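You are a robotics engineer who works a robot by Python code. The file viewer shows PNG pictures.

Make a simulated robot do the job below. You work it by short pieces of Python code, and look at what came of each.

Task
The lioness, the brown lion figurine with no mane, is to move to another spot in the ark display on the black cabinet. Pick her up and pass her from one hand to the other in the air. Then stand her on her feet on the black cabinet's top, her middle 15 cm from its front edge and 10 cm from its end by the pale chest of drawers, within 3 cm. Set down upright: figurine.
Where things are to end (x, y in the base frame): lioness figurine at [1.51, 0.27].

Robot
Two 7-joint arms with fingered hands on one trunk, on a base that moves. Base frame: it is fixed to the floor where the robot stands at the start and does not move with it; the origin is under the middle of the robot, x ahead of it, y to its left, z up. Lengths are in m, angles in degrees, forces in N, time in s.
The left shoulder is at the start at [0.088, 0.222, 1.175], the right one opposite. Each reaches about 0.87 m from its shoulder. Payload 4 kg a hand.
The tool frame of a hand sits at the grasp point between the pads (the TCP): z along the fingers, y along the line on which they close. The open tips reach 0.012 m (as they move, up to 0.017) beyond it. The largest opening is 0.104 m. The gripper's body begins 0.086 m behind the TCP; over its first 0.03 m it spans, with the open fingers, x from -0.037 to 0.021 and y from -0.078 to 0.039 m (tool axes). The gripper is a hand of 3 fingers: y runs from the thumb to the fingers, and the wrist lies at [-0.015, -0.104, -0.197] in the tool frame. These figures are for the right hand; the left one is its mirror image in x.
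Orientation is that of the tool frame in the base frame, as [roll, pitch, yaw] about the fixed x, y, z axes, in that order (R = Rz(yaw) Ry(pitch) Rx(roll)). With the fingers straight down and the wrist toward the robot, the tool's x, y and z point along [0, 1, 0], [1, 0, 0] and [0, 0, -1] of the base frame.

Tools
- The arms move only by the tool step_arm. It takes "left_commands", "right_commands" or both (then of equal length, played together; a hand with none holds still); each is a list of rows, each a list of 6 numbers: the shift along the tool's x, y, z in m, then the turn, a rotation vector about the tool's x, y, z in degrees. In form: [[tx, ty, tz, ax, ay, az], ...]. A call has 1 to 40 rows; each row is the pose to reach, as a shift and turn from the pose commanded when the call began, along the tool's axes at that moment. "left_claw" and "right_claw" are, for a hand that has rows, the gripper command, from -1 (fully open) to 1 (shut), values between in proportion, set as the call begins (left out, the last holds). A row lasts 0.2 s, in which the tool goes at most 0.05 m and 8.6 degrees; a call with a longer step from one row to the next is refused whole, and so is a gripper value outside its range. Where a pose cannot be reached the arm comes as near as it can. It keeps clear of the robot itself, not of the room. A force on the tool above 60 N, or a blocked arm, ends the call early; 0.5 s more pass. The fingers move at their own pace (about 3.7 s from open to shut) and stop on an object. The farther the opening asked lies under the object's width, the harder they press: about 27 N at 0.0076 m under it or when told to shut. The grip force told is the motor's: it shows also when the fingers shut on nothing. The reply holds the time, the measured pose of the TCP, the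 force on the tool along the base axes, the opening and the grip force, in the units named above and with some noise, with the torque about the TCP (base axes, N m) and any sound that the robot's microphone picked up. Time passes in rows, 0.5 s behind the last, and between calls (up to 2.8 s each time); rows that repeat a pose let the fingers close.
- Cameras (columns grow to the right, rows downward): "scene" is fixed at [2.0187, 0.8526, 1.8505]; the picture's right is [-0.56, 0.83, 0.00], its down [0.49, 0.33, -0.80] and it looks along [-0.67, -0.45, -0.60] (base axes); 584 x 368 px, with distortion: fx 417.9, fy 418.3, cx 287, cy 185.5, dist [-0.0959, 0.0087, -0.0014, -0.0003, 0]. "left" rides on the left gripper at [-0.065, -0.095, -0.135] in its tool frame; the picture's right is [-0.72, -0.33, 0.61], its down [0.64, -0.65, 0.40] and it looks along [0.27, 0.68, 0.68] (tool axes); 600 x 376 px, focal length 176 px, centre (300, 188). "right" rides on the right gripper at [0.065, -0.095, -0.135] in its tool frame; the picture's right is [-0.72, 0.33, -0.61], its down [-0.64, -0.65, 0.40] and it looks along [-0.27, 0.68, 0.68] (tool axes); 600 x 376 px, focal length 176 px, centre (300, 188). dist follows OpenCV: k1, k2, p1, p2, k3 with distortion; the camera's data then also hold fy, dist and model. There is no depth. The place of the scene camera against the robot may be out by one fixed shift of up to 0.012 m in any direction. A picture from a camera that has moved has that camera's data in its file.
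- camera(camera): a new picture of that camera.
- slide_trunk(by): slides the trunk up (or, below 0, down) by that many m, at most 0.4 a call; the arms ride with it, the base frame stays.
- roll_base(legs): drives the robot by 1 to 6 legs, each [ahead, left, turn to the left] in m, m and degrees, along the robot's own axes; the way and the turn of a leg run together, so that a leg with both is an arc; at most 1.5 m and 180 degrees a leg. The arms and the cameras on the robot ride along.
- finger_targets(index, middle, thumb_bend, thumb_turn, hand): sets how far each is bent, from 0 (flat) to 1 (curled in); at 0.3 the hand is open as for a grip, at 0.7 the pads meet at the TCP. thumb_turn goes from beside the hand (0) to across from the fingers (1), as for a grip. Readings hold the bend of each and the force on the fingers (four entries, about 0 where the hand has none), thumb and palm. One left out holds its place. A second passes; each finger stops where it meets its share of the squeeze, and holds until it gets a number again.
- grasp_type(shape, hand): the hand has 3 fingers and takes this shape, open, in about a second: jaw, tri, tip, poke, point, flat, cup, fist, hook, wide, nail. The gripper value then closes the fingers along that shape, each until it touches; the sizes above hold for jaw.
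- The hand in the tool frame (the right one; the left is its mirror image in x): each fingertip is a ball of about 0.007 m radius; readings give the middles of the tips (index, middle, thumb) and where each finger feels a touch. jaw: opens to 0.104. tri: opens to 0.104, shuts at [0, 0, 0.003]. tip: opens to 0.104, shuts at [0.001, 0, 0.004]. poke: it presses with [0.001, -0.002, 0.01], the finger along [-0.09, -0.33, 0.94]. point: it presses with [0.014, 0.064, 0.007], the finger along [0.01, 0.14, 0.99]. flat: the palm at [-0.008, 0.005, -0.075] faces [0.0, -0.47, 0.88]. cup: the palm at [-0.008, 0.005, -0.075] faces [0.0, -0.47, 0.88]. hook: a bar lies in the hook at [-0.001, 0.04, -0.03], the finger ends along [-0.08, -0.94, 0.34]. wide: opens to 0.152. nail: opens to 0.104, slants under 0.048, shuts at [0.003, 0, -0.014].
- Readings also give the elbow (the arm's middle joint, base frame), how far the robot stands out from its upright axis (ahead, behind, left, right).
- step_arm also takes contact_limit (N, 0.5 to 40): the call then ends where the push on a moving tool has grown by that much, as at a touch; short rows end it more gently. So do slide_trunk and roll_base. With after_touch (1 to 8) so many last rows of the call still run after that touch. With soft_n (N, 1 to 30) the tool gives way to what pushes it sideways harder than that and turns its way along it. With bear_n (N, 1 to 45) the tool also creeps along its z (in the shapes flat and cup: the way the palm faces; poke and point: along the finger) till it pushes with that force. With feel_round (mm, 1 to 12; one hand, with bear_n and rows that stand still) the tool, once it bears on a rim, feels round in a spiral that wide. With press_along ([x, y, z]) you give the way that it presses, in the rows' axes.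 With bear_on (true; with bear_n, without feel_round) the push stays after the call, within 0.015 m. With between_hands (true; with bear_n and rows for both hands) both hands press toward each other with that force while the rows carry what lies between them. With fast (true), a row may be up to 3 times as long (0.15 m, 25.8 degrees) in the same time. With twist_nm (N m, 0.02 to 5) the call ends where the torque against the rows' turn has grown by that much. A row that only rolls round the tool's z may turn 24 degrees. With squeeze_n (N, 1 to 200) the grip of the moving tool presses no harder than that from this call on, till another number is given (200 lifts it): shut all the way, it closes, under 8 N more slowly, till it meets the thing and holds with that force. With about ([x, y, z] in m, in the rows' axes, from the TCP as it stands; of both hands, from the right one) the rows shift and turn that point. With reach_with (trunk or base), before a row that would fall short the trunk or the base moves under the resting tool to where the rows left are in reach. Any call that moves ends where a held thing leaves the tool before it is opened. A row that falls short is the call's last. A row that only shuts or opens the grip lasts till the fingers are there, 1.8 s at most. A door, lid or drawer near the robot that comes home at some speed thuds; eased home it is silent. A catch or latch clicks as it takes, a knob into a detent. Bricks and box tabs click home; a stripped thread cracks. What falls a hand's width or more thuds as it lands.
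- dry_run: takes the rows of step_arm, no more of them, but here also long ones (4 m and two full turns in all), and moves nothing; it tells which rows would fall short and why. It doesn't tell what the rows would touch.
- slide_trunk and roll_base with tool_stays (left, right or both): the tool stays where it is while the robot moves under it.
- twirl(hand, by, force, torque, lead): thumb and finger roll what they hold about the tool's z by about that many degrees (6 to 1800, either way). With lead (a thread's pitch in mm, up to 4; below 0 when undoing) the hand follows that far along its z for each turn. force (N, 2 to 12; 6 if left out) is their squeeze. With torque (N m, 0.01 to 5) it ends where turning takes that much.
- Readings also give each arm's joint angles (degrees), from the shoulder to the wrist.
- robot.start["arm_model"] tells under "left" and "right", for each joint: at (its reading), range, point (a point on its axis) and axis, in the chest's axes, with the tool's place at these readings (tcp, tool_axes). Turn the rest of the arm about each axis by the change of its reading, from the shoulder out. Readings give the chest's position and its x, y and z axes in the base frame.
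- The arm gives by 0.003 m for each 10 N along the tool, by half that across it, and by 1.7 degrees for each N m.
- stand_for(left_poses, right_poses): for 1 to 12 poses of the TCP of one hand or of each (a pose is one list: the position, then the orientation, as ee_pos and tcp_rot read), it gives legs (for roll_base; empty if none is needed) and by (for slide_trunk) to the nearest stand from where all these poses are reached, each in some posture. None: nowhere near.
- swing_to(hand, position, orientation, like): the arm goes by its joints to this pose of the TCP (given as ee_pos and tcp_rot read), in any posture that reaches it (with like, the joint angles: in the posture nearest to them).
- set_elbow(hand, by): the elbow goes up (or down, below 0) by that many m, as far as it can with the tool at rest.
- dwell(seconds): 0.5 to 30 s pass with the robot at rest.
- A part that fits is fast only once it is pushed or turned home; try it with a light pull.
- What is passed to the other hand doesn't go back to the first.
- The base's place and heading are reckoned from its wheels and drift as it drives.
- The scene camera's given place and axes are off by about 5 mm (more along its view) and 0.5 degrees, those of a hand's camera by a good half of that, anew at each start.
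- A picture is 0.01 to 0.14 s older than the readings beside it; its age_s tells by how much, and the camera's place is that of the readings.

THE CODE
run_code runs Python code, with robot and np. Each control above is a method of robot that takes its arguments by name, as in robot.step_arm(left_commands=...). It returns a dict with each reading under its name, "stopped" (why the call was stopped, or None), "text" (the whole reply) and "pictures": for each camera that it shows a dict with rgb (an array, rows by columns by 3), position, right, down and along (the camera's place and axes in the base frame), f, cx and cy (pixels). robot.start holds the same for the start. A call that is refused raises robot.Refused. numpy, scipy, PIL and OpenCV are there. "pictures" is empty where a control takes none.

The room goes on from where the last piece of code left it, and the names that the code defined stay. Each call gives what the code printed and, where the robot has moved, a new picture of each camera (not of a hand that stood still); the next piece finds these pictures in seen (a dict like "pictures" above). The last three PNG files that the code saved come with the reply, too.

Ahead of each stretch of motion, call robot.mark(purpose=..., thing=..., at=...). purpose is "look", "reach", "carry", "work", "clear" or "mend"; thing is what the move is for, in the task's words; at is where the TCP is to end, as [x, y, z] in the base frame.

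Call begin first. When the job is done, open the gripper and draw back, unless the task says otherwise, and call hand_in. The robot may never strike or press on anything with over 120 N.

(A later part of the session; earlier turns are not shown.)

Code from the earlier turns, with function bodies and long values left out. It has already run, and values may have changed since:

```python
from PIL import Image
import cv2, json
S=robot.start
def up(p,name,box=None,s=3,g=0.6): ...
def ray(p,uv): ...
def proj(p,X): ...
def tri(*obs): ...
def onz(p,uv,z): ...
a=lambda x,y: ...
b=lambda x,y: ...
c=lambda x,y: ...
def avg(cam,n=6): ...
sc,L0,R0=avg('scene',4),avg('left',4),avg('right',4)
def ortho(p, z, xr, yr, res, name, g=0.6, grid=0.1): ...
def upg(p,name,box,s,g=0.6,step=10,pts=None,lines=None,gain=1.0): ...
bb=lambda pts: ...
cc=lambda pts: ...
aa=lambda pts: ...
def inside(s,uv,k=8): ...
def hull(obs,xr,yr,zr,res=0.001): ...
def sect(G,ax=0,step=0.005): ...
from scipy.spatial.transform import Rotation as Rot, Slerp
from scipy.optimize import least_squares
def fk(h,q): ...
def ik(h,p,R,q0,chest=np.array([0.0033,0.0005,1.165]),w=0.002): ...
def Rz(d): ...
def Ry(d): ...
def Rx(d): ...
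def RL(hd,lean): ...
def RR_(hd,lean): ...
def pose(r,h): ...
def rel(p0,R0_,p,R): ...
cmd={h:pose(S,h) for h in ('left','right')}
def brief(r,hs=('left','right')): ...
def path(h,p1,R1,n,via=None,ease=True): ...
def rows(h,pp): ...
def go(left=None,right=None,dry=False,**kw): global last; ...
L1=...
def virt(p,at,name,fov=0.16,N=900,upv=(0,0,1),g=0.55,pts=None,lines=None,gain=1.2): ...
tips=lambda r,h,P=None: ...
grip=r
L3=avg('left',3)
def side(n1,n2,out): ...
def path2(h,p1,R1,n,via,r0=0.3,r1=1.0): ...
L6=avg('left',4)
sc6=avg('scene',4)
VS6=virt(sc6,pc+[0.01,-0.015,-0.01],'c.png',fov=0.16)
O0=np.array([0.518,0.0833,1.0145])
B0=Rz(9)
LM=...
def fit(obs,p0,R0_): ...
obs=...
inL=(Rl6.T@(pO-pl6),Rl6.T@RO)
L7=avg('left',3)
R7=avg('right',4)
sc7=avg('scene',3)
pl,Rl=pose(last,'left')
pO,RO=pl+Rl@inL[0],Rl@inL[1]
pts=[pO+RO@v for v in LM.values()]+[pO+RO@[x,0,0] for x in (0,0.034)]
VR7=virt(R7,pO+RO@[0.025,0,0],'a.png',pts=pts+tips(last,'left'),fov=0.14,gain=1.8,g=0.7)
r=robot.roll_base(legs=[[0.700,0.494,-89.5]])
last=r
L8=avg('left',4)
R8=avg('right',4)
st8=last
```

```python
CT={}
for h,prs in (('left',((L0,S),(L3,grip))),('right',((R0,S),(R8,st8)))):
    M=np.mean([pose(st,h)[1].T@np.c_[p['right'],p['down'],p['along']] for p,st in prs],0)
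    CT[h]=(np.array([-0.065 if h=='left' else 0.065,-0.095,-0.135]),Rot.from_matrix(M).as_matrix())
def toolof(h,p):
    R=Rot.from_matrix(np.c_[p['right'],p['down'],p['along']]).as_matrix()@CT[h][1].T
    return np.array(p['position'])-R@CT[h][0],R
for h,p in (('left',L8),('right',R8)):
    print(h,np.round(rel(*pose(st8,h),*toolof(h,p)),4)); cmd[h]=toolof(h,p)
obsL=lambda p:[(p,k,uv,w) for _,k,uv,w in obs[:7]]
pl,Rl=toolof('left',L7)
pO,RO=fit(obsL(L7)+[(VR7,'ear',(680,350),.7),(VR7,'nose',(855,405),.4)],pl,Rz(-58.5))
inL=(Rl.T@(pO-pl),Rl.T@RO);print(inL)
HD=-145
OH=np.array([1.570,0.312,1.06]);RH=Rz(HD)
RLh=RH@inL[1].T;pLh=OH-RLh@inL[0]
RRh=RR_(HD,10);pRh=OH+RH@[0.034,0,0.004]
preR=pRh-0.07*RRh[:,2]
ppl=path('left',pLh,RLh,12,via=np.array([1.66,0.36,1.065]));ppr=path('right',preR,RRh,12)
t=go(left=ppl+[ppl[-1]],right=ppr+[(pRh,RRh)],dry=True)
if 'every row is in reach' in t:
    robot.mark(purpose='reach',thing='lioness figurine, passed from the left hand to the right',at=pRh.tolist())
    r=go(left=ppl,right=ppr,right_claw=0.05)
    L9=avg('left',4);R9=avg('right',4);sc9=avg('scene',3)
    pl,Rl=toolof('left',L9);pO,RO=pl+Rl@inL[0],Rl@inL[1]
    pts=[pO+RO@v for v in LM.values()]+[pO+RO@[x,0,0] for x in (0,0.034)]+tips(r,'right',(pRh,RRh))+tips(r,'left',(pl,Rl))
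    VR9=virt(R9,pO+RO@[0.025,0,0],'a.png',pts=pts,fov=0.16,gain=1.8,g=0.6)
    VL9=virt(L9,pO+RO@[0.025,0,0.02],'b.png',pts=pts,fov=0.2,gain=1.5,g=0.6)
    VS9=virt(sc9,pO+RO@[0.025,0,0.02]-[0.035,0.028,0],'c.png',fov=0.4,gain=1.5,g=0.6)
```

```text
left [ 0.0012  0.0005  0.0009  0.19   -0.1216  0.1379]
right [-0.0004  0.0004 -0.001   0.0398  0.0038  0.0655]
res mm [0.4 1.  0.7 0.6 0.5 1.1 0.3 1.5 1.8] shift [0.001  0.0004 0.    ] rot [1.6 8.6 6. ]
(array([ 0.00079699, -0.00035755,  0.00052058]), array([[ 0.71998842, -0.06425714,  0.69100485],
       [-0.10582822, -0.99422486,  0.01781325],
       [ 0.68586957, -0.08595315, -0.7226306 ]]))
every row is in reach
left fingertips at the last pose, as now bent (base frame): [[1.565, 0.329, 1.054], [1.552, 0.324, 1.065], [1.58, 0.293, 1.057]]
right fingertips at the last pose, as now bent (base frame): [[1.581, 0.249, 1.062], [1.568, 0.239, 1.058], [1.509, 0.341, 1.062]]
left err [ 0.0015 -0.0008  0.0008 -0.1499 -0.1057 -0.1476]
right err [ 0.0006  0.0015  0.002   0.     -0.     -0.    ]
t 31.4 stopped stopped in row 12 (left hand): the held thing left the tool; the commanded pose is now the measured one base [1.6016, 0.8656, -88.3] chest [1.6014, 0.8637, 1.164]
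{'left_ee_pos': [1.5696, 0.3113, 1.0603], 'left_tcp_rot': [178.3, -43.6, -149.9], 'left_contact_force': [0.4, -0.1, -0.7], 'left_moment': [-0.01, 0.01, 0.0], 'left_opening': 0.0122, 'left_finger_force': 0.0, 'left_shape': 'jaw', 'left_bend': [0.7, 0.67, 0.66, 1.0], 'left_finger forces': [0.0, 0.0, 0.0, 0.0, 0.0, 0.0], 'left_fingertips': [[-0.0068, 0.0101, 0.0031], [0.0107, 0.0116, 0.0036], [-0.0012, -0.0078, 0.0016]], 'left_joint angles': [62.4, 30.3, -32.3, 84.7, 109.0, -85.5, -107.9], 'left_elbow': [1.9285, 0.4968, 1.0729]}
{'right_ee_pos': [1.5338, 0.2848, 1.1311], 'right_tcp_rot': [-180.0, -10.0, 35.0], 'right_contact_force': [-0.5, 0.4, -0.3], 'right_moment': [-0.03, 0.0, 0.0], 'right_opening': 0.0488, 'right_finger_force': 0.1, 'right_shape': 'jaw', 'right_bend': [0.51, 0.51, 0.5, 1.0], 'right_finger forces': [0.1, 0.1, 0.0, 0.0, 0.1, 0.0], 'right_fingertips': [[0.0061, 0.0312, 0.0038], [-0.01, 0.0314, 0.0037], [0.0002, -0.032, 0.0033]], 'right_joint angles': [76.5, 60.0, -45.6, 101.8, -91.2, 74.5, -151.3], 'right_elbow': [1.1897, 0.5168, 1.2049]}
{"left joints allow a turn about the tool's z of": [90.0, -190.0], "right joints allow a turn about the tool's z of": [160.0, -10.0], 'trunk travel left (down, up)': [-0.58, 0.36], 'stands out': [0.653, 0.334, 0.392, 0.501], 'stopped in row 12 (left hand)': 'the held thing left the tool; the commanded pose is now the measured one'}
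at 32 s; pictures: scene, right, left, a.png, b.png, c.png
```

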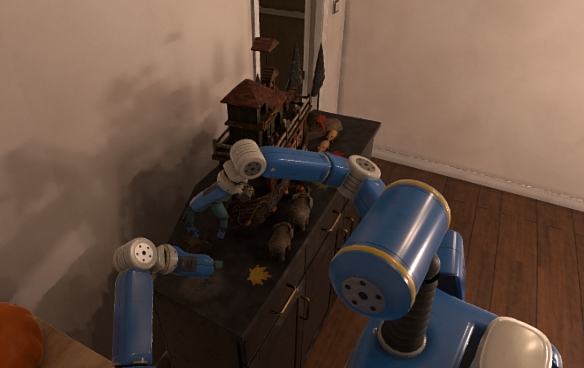

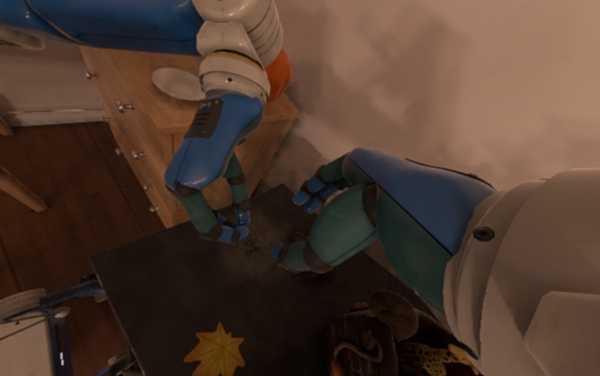

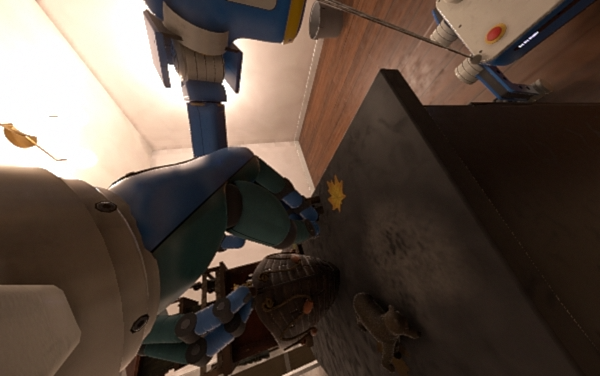

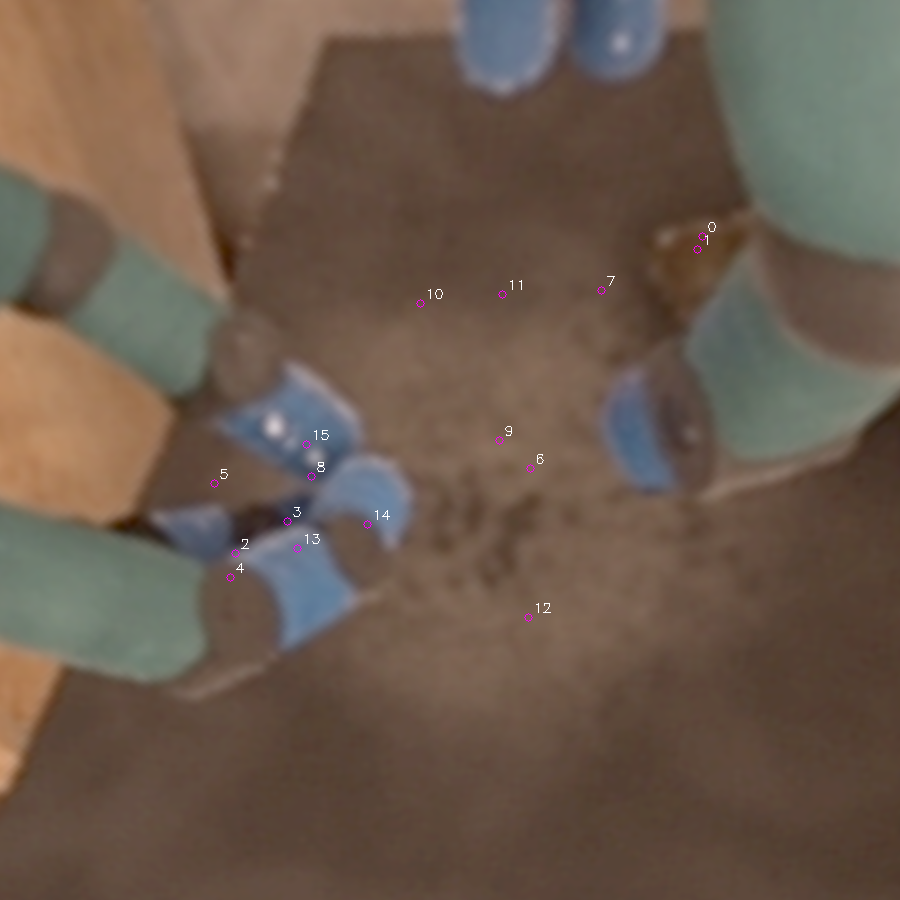

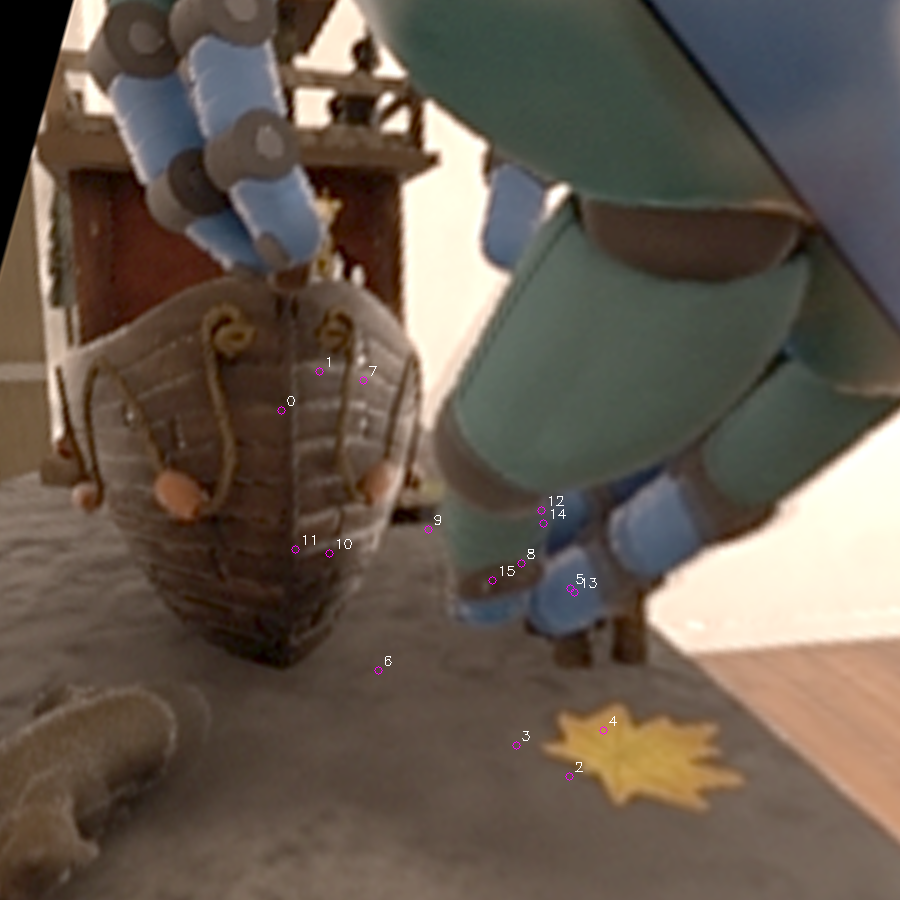

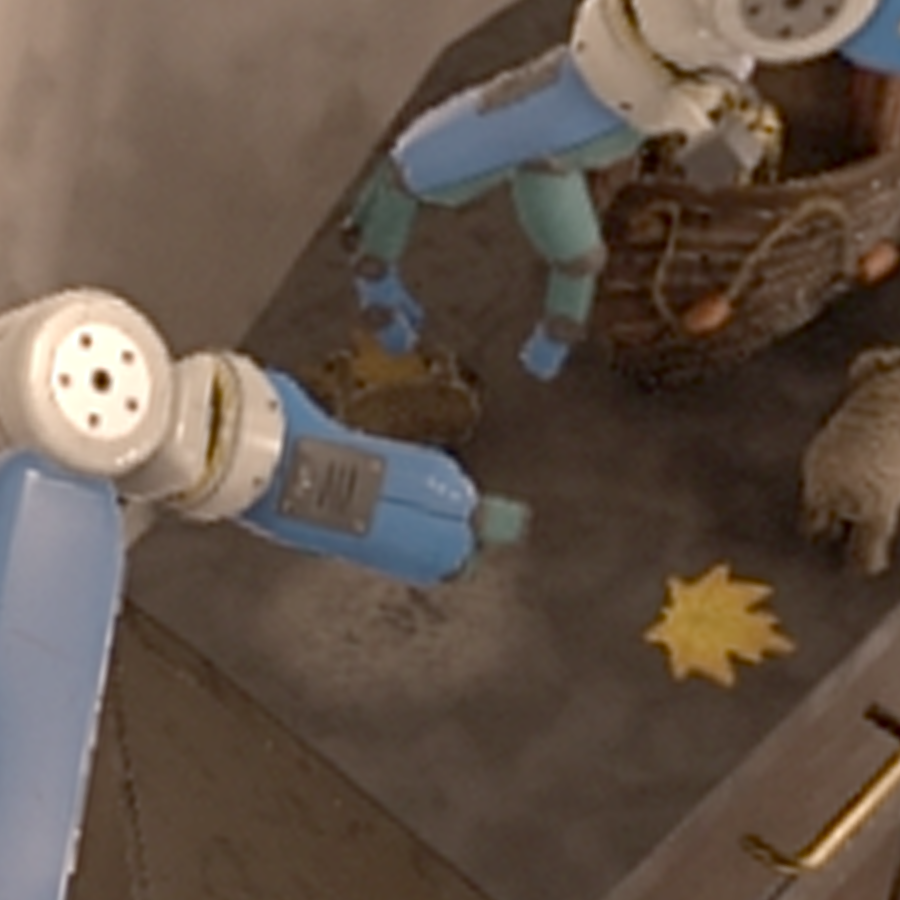

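```python
print([l for l in last['text'].split('\n') if not l.startswith(('left_','right_'))])
drop=last
for (pl,Rl),(pr,Rr) in zip(ppl,ppr):
    pO,RO=pl+Rl@inL[0],Rl@inL[1]
    hs=np.array([pO+RO@LM[k] for k in ('nose','brow','ear')]);ts=np.array([pr+Rr@t for t in ([0.006,0.04,0.004],[-0.011,0.04,0.004],[0,-0.04,0.003])])
    print(pl.round(3),pr.round(3),np.linalg.norm(hs[:,None]-ts,axis=2).min().round(3))
r=robot.dwell(seconds=0.5);last=r;brief(r,[])
L10=avg('left',5);R10=avg('right',4);sc10=avg('scene',5)
at=np.array([1.50,0.17,0.96])
VL10=virt(L10,at,'a.png',fov=0.18,gain=2,g=0.6)
VR10=virt(R10,at,'b.png',fov=0.25,gain=2,g=0.6)
VS10=virt(sc10,at-[0.035,0.028,0],'c.png',fov=0.25,gain=2.5,g=0.6)
```

```text
['time: 31.4', "left joints allow a turn about the tool's z of: [90.0, -190.0]", "right joints allow a turn about the tool's z of: [160.0, -10.0]", 'trunk travel left (down, up): [-0.58, 0.36]', 'robot x, y, heading: [1.6016, 0.8656, -88.3]', 'stands out: [0.653, 0.334, 0.392, 0.501]', 'chest position: [1.6014, 0.8637, 1.164]', 'chest axes: [[0.0307, -0.9995, -0.0031], [0.9995, 0.0307, 0.0006], [-0.0005, -0.0031, 1.0]]', 'stopped in row 12 (left hand): the held thing left the tool; the commanded pose is now the measured one']
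[1.749 0.391 1.107] [1.537 0.359 1.229] 0.18
[1.736 0.387 1.102] [1.536 0.354 1.222] 0.168
[1.72  0.381 1.095] [1.536 0.348 1.214] 0.152
[1.702 0.374 1.088] [1.535 0.34  1.204] 0.134
[1.682 0.366 1.081] [1.535 0.332 1.194] 0.115
[1.662 0.357 1.075] [1.534 0.324 1.183] 0.095
[1.642 0.348 1.07 ] [1.534 0.315 1.172] 0.077
[1.622 0.339 1.066] [1.533 0.307 1.161] 0.063
[1.605 0.33  1.063] [1.533 0.3   1.152] 0.053
[1.59  0.323 1.061] [1.533 0.294 1.144] 0.047
[1.578 0.317 1.06 ] [1.532 0.289 1.137] 0.044
[1.571 0.313 1.06 ] [1.532 0.286 1.133] 0.045
t 32.4 stopped None base [1.6016, 0.8656, -88.3] chest [1.6014, 0.8637, 1.164]
{'trunk travel left (down, up)': [-0.58, 0.36], 'stands out': [0.653, 0.334, 0.392, 0.501]}
at 32 s; pictures: scene, a.png, b.png, c.png
```

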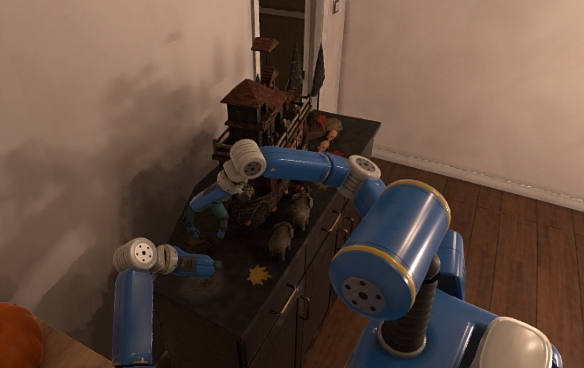

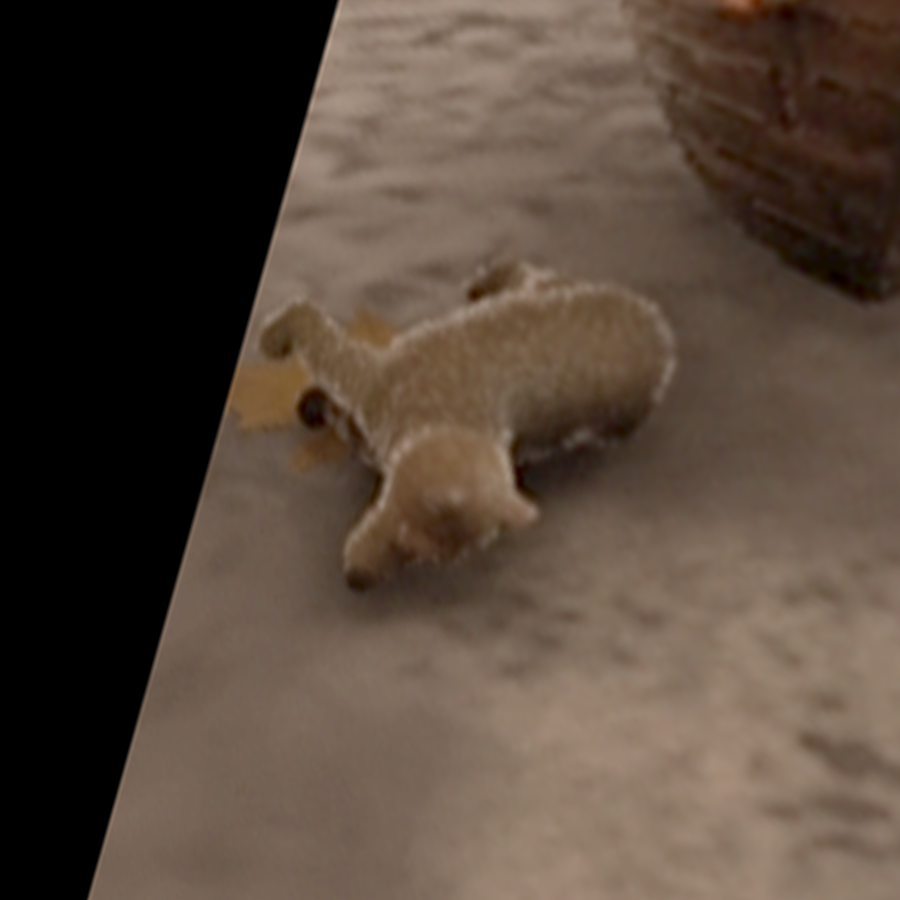

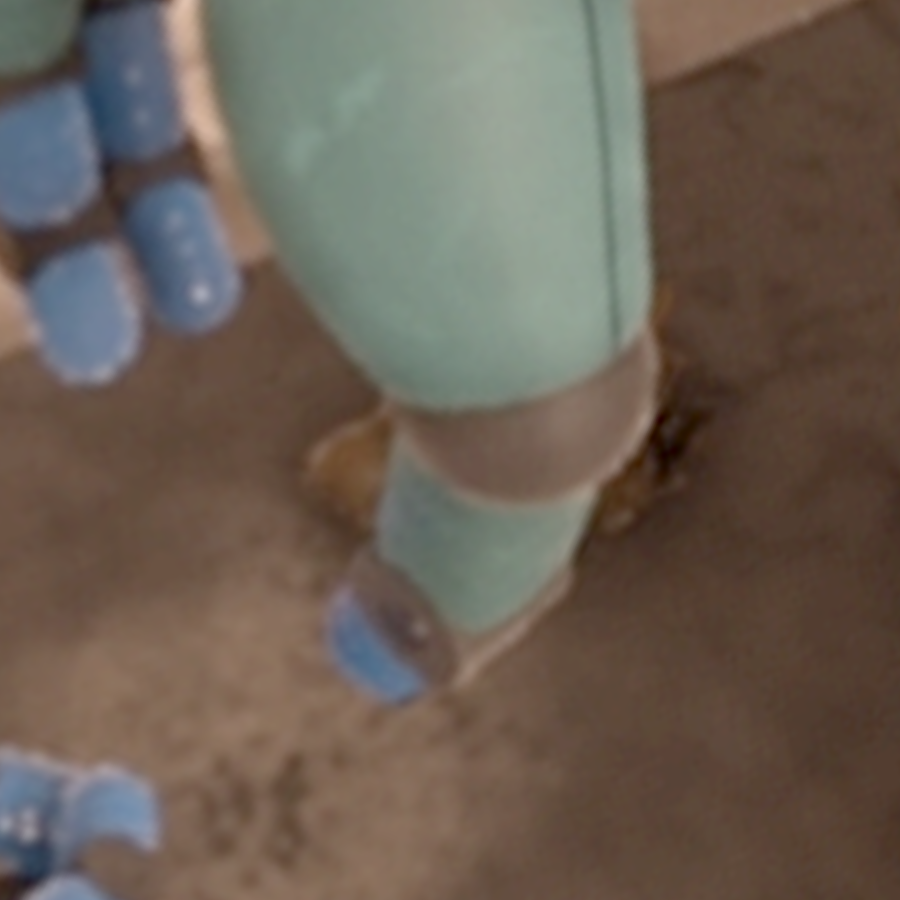

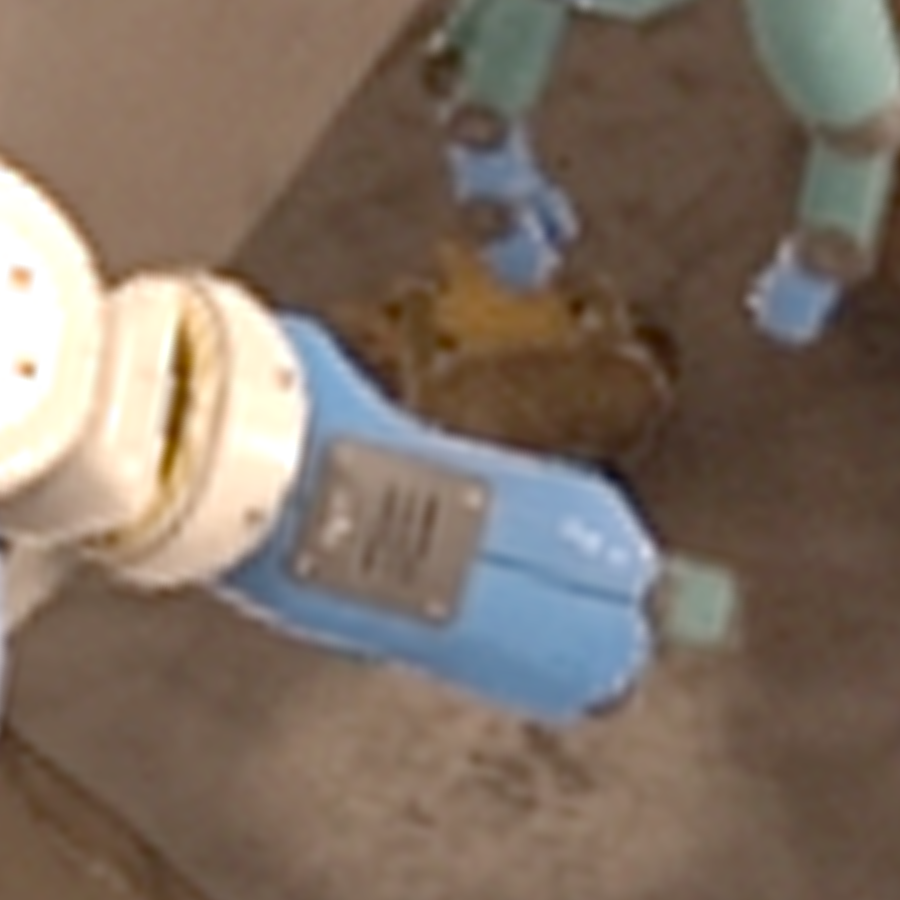

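```python
def inframe(p,O,R,shift=np.zeros(3)):
    q=dict(p);q['position']=R.T@(np.array(p['position'])+shift-O)
    for k in ('right','down','along'):q[k]=R.T@np.array(p[k])
    return q
def heldpose(Lp):
    pl,Rl=toolof('left',Lp);return pl+Rl@inL[0],Rl@inL[1]
def align(p,X,uv):
    o,d=ray(p,uv);v=X-o;return v-d*(v@d)
O6,B6=heldpose(L6);O7,B7=heldpose(L7);O8,B8=heldpose(L8)
sh6=np.mean([align(VS6,O6+B6@LM[k],uv) for k,uv in dict(nose=(148,398),hock=(668,570),toe=(628,588),ff=(328,655),ear=(258,290)).items()],0);print(sh6)
views=dict(L0=inframe(L0,O0,B0),R0=inframe(R0,O0,B0),L1=inframe(L1,O0,B0),R7=inframe(R7,O7,B7),S6=inframe(sc6,O6,B6,sh6),L7=inframe(L7,O7,B7),L8=inframe(L8,O8,B8),R8=inframe(R8,O8,B8))
vR7=inframe(VR7,O7,B7);vS6=inframe(VS6,O6,B6,sh6)
print('front right foot',tri((vR7,(575,665)),(vS6,(285,630)),(views['L7'],(325.5,239))))
print('hind right toe',tri((vS6,(535,570)),(views['R0'],cc([(410,670)])[0])))
print({k:v.round(4) for k,v in LM.items()})
def plane(p,ax,val,r0,r1,res=0.0002,gain=2,g=0.6,flip=False):
    o=[i for i in range(3) if i!=ax];A=np.arange(r0[0],r0[1],res);Bv=np.arange(r1[1],r1[0],-res)
    U,V=np.meshgrid(A,Bv);X=np.zeros((U.size,3));X[:,ax]=val;X[:,o[0]]=U.ravel();X[:,o[1]]=V.ravel()
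    uv=proj(p,X).reshape(U.shape+(2,)).astype(np.float32)
    im=np.ascontiguousarray(cv2.remap((255*np.clip(gain*p['rgb']/255.,0,1)**g).astype(np.uint8),uv[...,0],uv[...,1],cv2.INTER_CUBIC))
    for x in np.arange(np.ceil(r0[0]*100),r0[1]*100):
        cv2.putText(im,'%d'%x,(int((x/100-r0[0])/res)-5,12),0,0.4,(255,255,0))
        for y in np.arange(np.ceil(r1[0]*100),r1[1]*100):
            cv2.circle(im,(int((x/100-r0[0])/res),int((r1[1]-y/100)/res)),2 if y==0 else 1,(0,255,255),-1)
    for y in np.arange(np.ceil(r1[0]*100),r1[1]*100):cv2.putText(im,'%d'%y,(0,int((r1[1]-y/100)/res)+4),0,0.4,(255,255,0))
    return im
Image.fromarray(np.vstack([np.hstack([plane(views[k],1,0,(-0.035,0.095),(-0.065,0.055)) for k in ('S6','R7')]),np.hstack([plane(views[k],2,0,(-0.035,0.095),(-0.04,0.04)) for k in ('L0','R0')])])).save('a.png')
upg(L7,'t1.jpg',(255,190,360,295),7,gain=1.4);upg(L8,'t2.jpg',(255,190,360,295),7,gain=2);side('t1.jpg','t2.jpg','b.png')
# finger joints of the left hand, seen from the right camera
tl=inframe(VR7,*toolof('left',L7))
for n,uv,x in (('thumb IP',(368,168),0.009),('DIP',(258,540),0.018),('PIP',(100,495),0.019),('thumb MCP',(290,-5),0.01)):
    o,d=ray(tl,uv);print(n,(o+d*(x-o[0])/d[0]).round(4))
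upg(L10,'c.png',(130,230,430,376),5,gain=1.5)
```

```text
[-0.0007236   0.00035868  0.00109489]
front right foot (array([ 0.0525, -0.012 , -0.0372]), [array([-8.5, -2.1]), array([-7.7, -1.8]), array([0.4, 0.4])])
hind right toe (array([ 0.0018, -0.0091, -0.0375]), [array([18.4,  2. ]), array([ 1.8, -1.3])])
{'nose': array([0.0725, 0.0185, 0.0257]), 'brow': array([0.0674, 0.0103, 0.0355]), 'hock': array([-0.0183,  0.0031, -0.037 ]), 'toe': array([-0.0069,  0.0069, -0.0346]), 'tail': array([-0.0194, -0.0045, -0.0295]), 'gap': array([-0.0168,  0.0024, -0.0004]), 'ff': array([ 0.0438,  0.0086, -0.0361]), 'ear': array([0.0509, 0.007 , 0.0341])}
thumb IP [ 0.009  -0.0278 -0.0187]
DIP [ 0.018   0.0343 -0.0063]
PIP [ 0.019   0.0471 -0.032 ]
thumb MCP [ 0.01   -0.0347 -0.0469]
at 32 s; pictures: a.png, b.png, c.png
```

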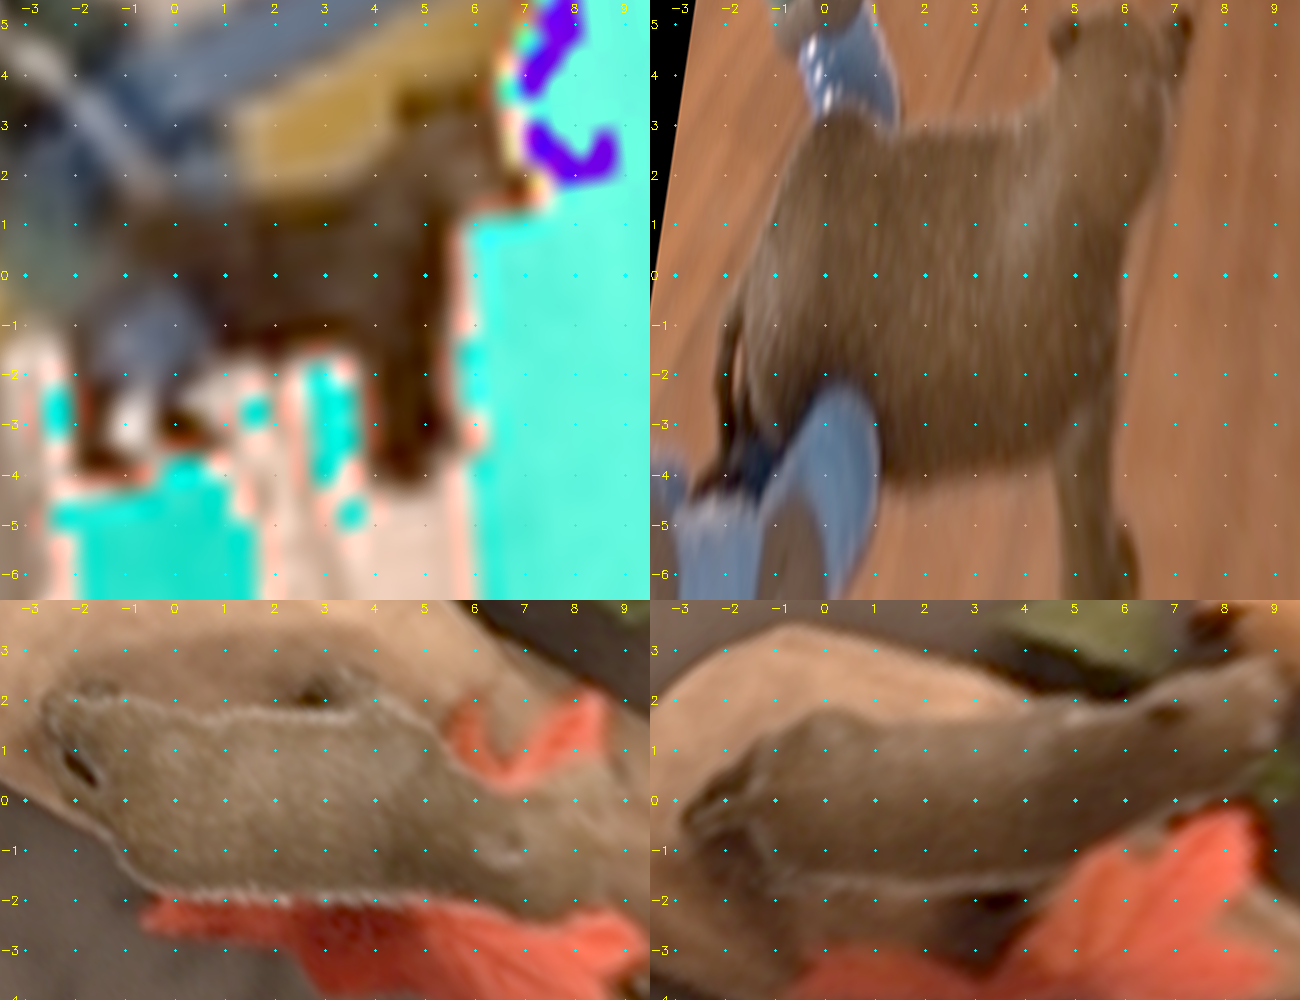

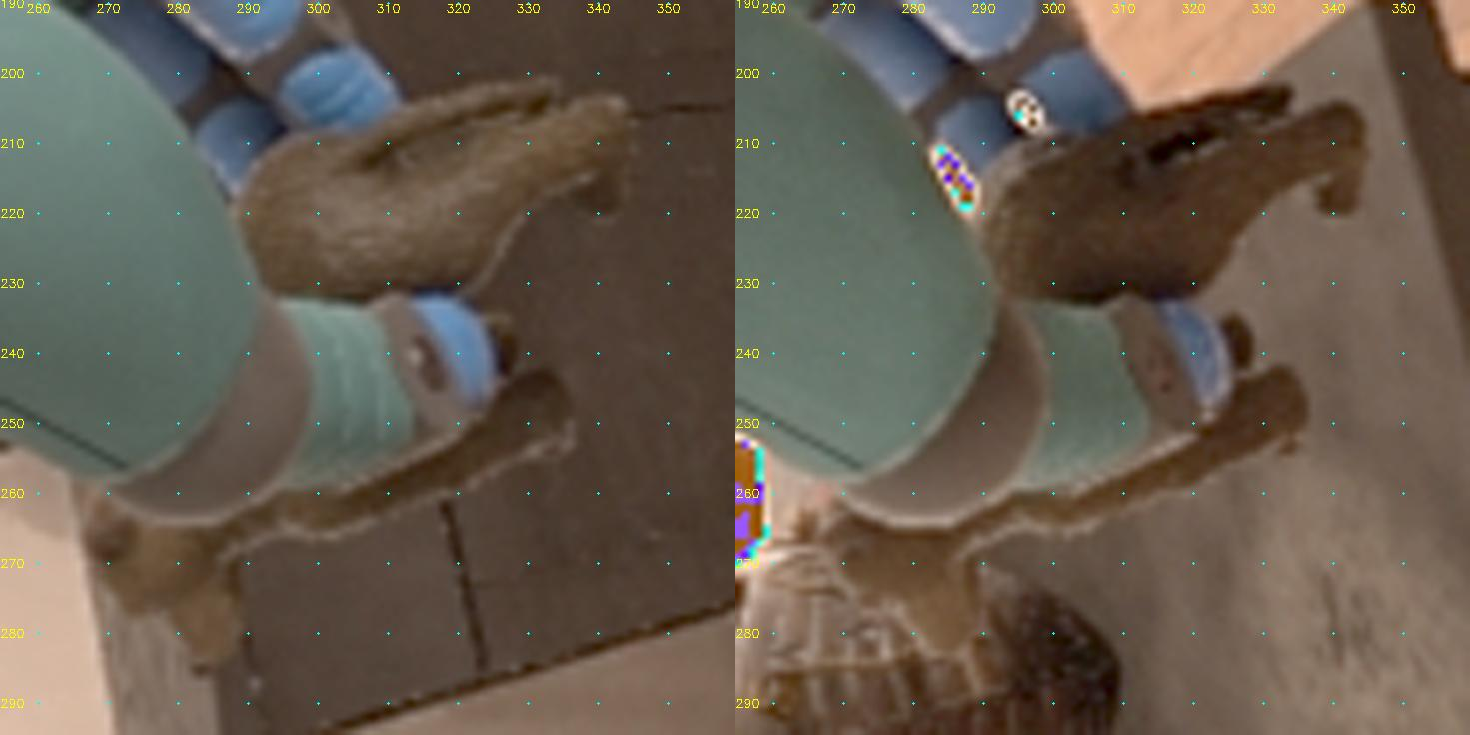

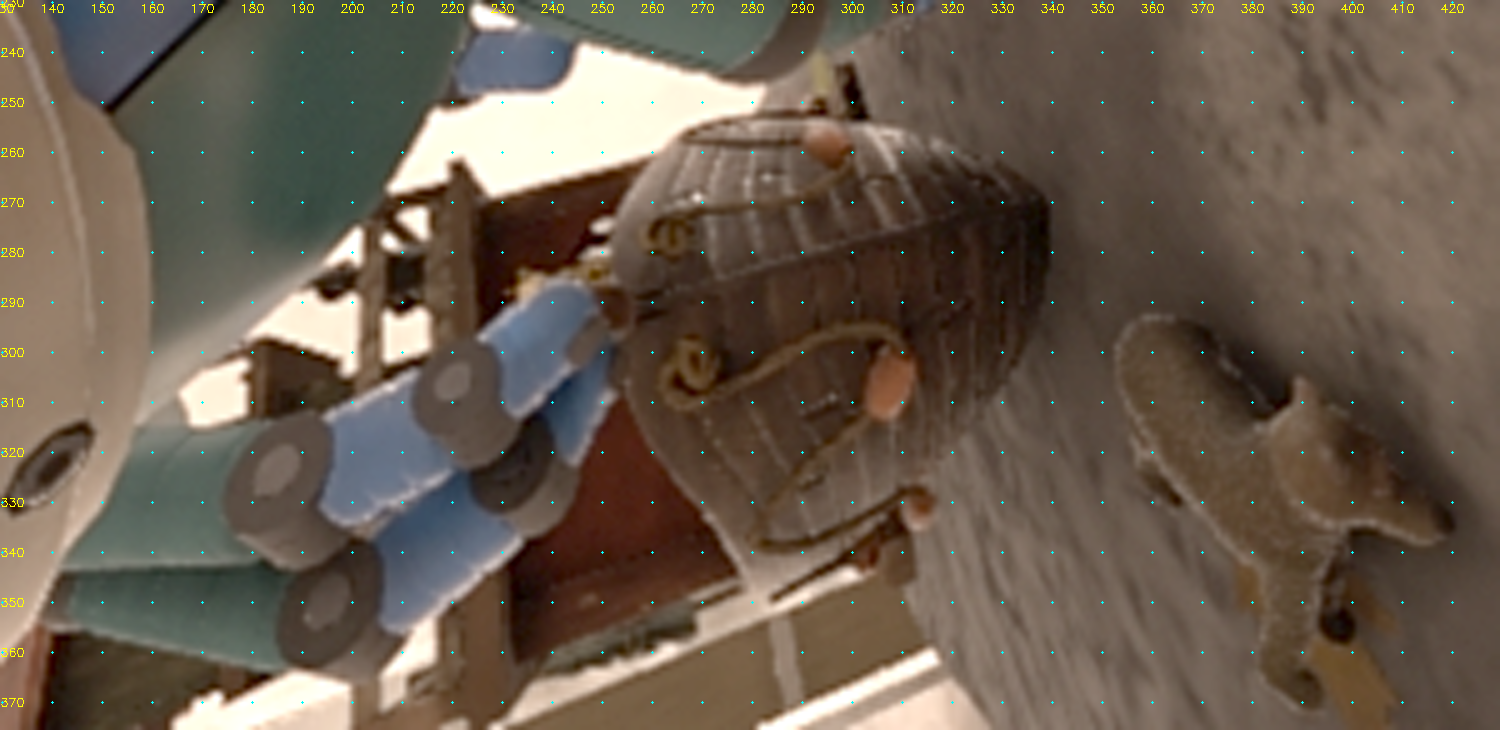

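```python
LM['fr']=np.array([0.0525,-0.012,-0.0372]);LM['hr']=np.array([0.0018,-0.0091,-0.0375])
def shifted(p,s):
    q=dict(p);q['position']=np.array(p['position'])+s;return q
SO=np.array([0.038,0.025,0])
vs=shifted(VS10,SO)
def fit2(obs,p0,R0_,extra=None):
    def f(x):
        R=R0_@Rot.from_rotvec(x[3:]).as_matrix();e=[]
        for p,k,uv,w in obs:
            X=p0+x[:3]+R@LM[k];o,d=ray(p,uv);v=X-o;e+=list(w*1000*(v-d*(v@d)))
        if extra:e+=list(extra(p0+x[:3],R))
        return np.array(e)
    s=least_squares(f,np.zeros(6));n=3*len(obs);print('res mm',np.linalg.norm(s.fun[:n].reshape(-1,3),axis=1).round(1),s.fun[n:].round(1),'rot',np.degrees(s.x[3:]).round(1))
    return p0+s.x[:3],R0_@Rot.from_rotvec(s.x[3:]).as_matrix()
obs10=[(L10,'nose',(418,334),1),(L10,'ear',(390,307),.6),(L10,'ff',(397,355),1),(L10,'fr',(389.5,367),1),(L10,'hr',(363,329),.6),(vs,'fr',(415,295),.6),(vs,'hr',(588,293),.5)]
onT=lambda O,R:[300*((O+R@[0,0,-0.001])[2]-0.9605),300*((O+R@[0.042,0,-0.001])[2]-0.9605)]
OY,BY=fit2(obs10,np.array([1.45,0.18,0.96]),Rz(-20)@Rx(-90),onT);print(OY,BY.round(3),sep='\n')
def model(O,R):
    t=np.linspace(0,2*np.pi,25)
    ls=[[O+R@[x,-0.0005+0.0155*np.cos(u),-0.001+0.0155*np.sin(u)] for u in t] for x in (0,0.02,0.04)]
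    return dict(pts=[O+R@v for v in LM.values()],lines=ls)
virt(L10,at,'a.png',fov=0.18,gain=2.,g=0.6,**model(OY,BY))
virt(shifted(sc10,SO),at,'b.png',fov=0.2,gain=2.5,g=0.6,**model(OY,BY))
virt(R10,[1.42,0.2,1.02],'c.png',fov=0.35,gain=2.,g=0.6,**model(OY,BY))
print('bow knob',tri((shifted(sc,SO),a(385,805)[1]),(R10,(393,315))))
print('bow top',tri((shifted(sc,SO),a(378,835)[1]),(L10,(256,290))))
print('bow foot',onz(L10,(339,272),0.945))
print('rope curl',tri((shifted(sc,SO),a(428,835)[1]),(L10,(264,276))))
print('deck corner',tri((shifted(sc,SO),a(567,600)[1]),(L10,(184,267))),tri((shifted(sc,SO),a(570,680)[1]),(L10,(222,262))))
```

```text
res mm [2.1 4.7 2.7 2.2 2.5 1.8 1.3] [-0.9 -0.2] rot [ 5.8  6.5 -3.4]
[1.45178368 0.17600477 0.95773489]
[[ 0.893  0.095  0.441]
 [-0.448  0.07   0.892]
 [ 0.054 -0.993  0.105]]
bow knob (array([1.4199, 0.2494, 1.1465]), [array([-0.1, -0.4]), array([-1.4, -0.1])])
bow top (array([1.4219, 0.2404, 1.1168]), [array([-0.3, -0.2]), array([ 0.3, -0.8])])
bow foot [1.3509 0.2145 0.945 ]
rope curl (array([1.387 , 0.2534, 1.1002]), [array([-0.6, -0.6]), array([ 0.6, -1.5])])
deck corner (array([1.2816, 0.3009, 1.2566]), [array([-1.1, -0.9]), array([ 1.2, -1.8])]) (array([1.271 , 0.2934, 1.1832]), [array([-1.2, -1.1]), array([ 1.1, -2. ])])
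at 32 s; pictures: a.png, b.png, c.png
```

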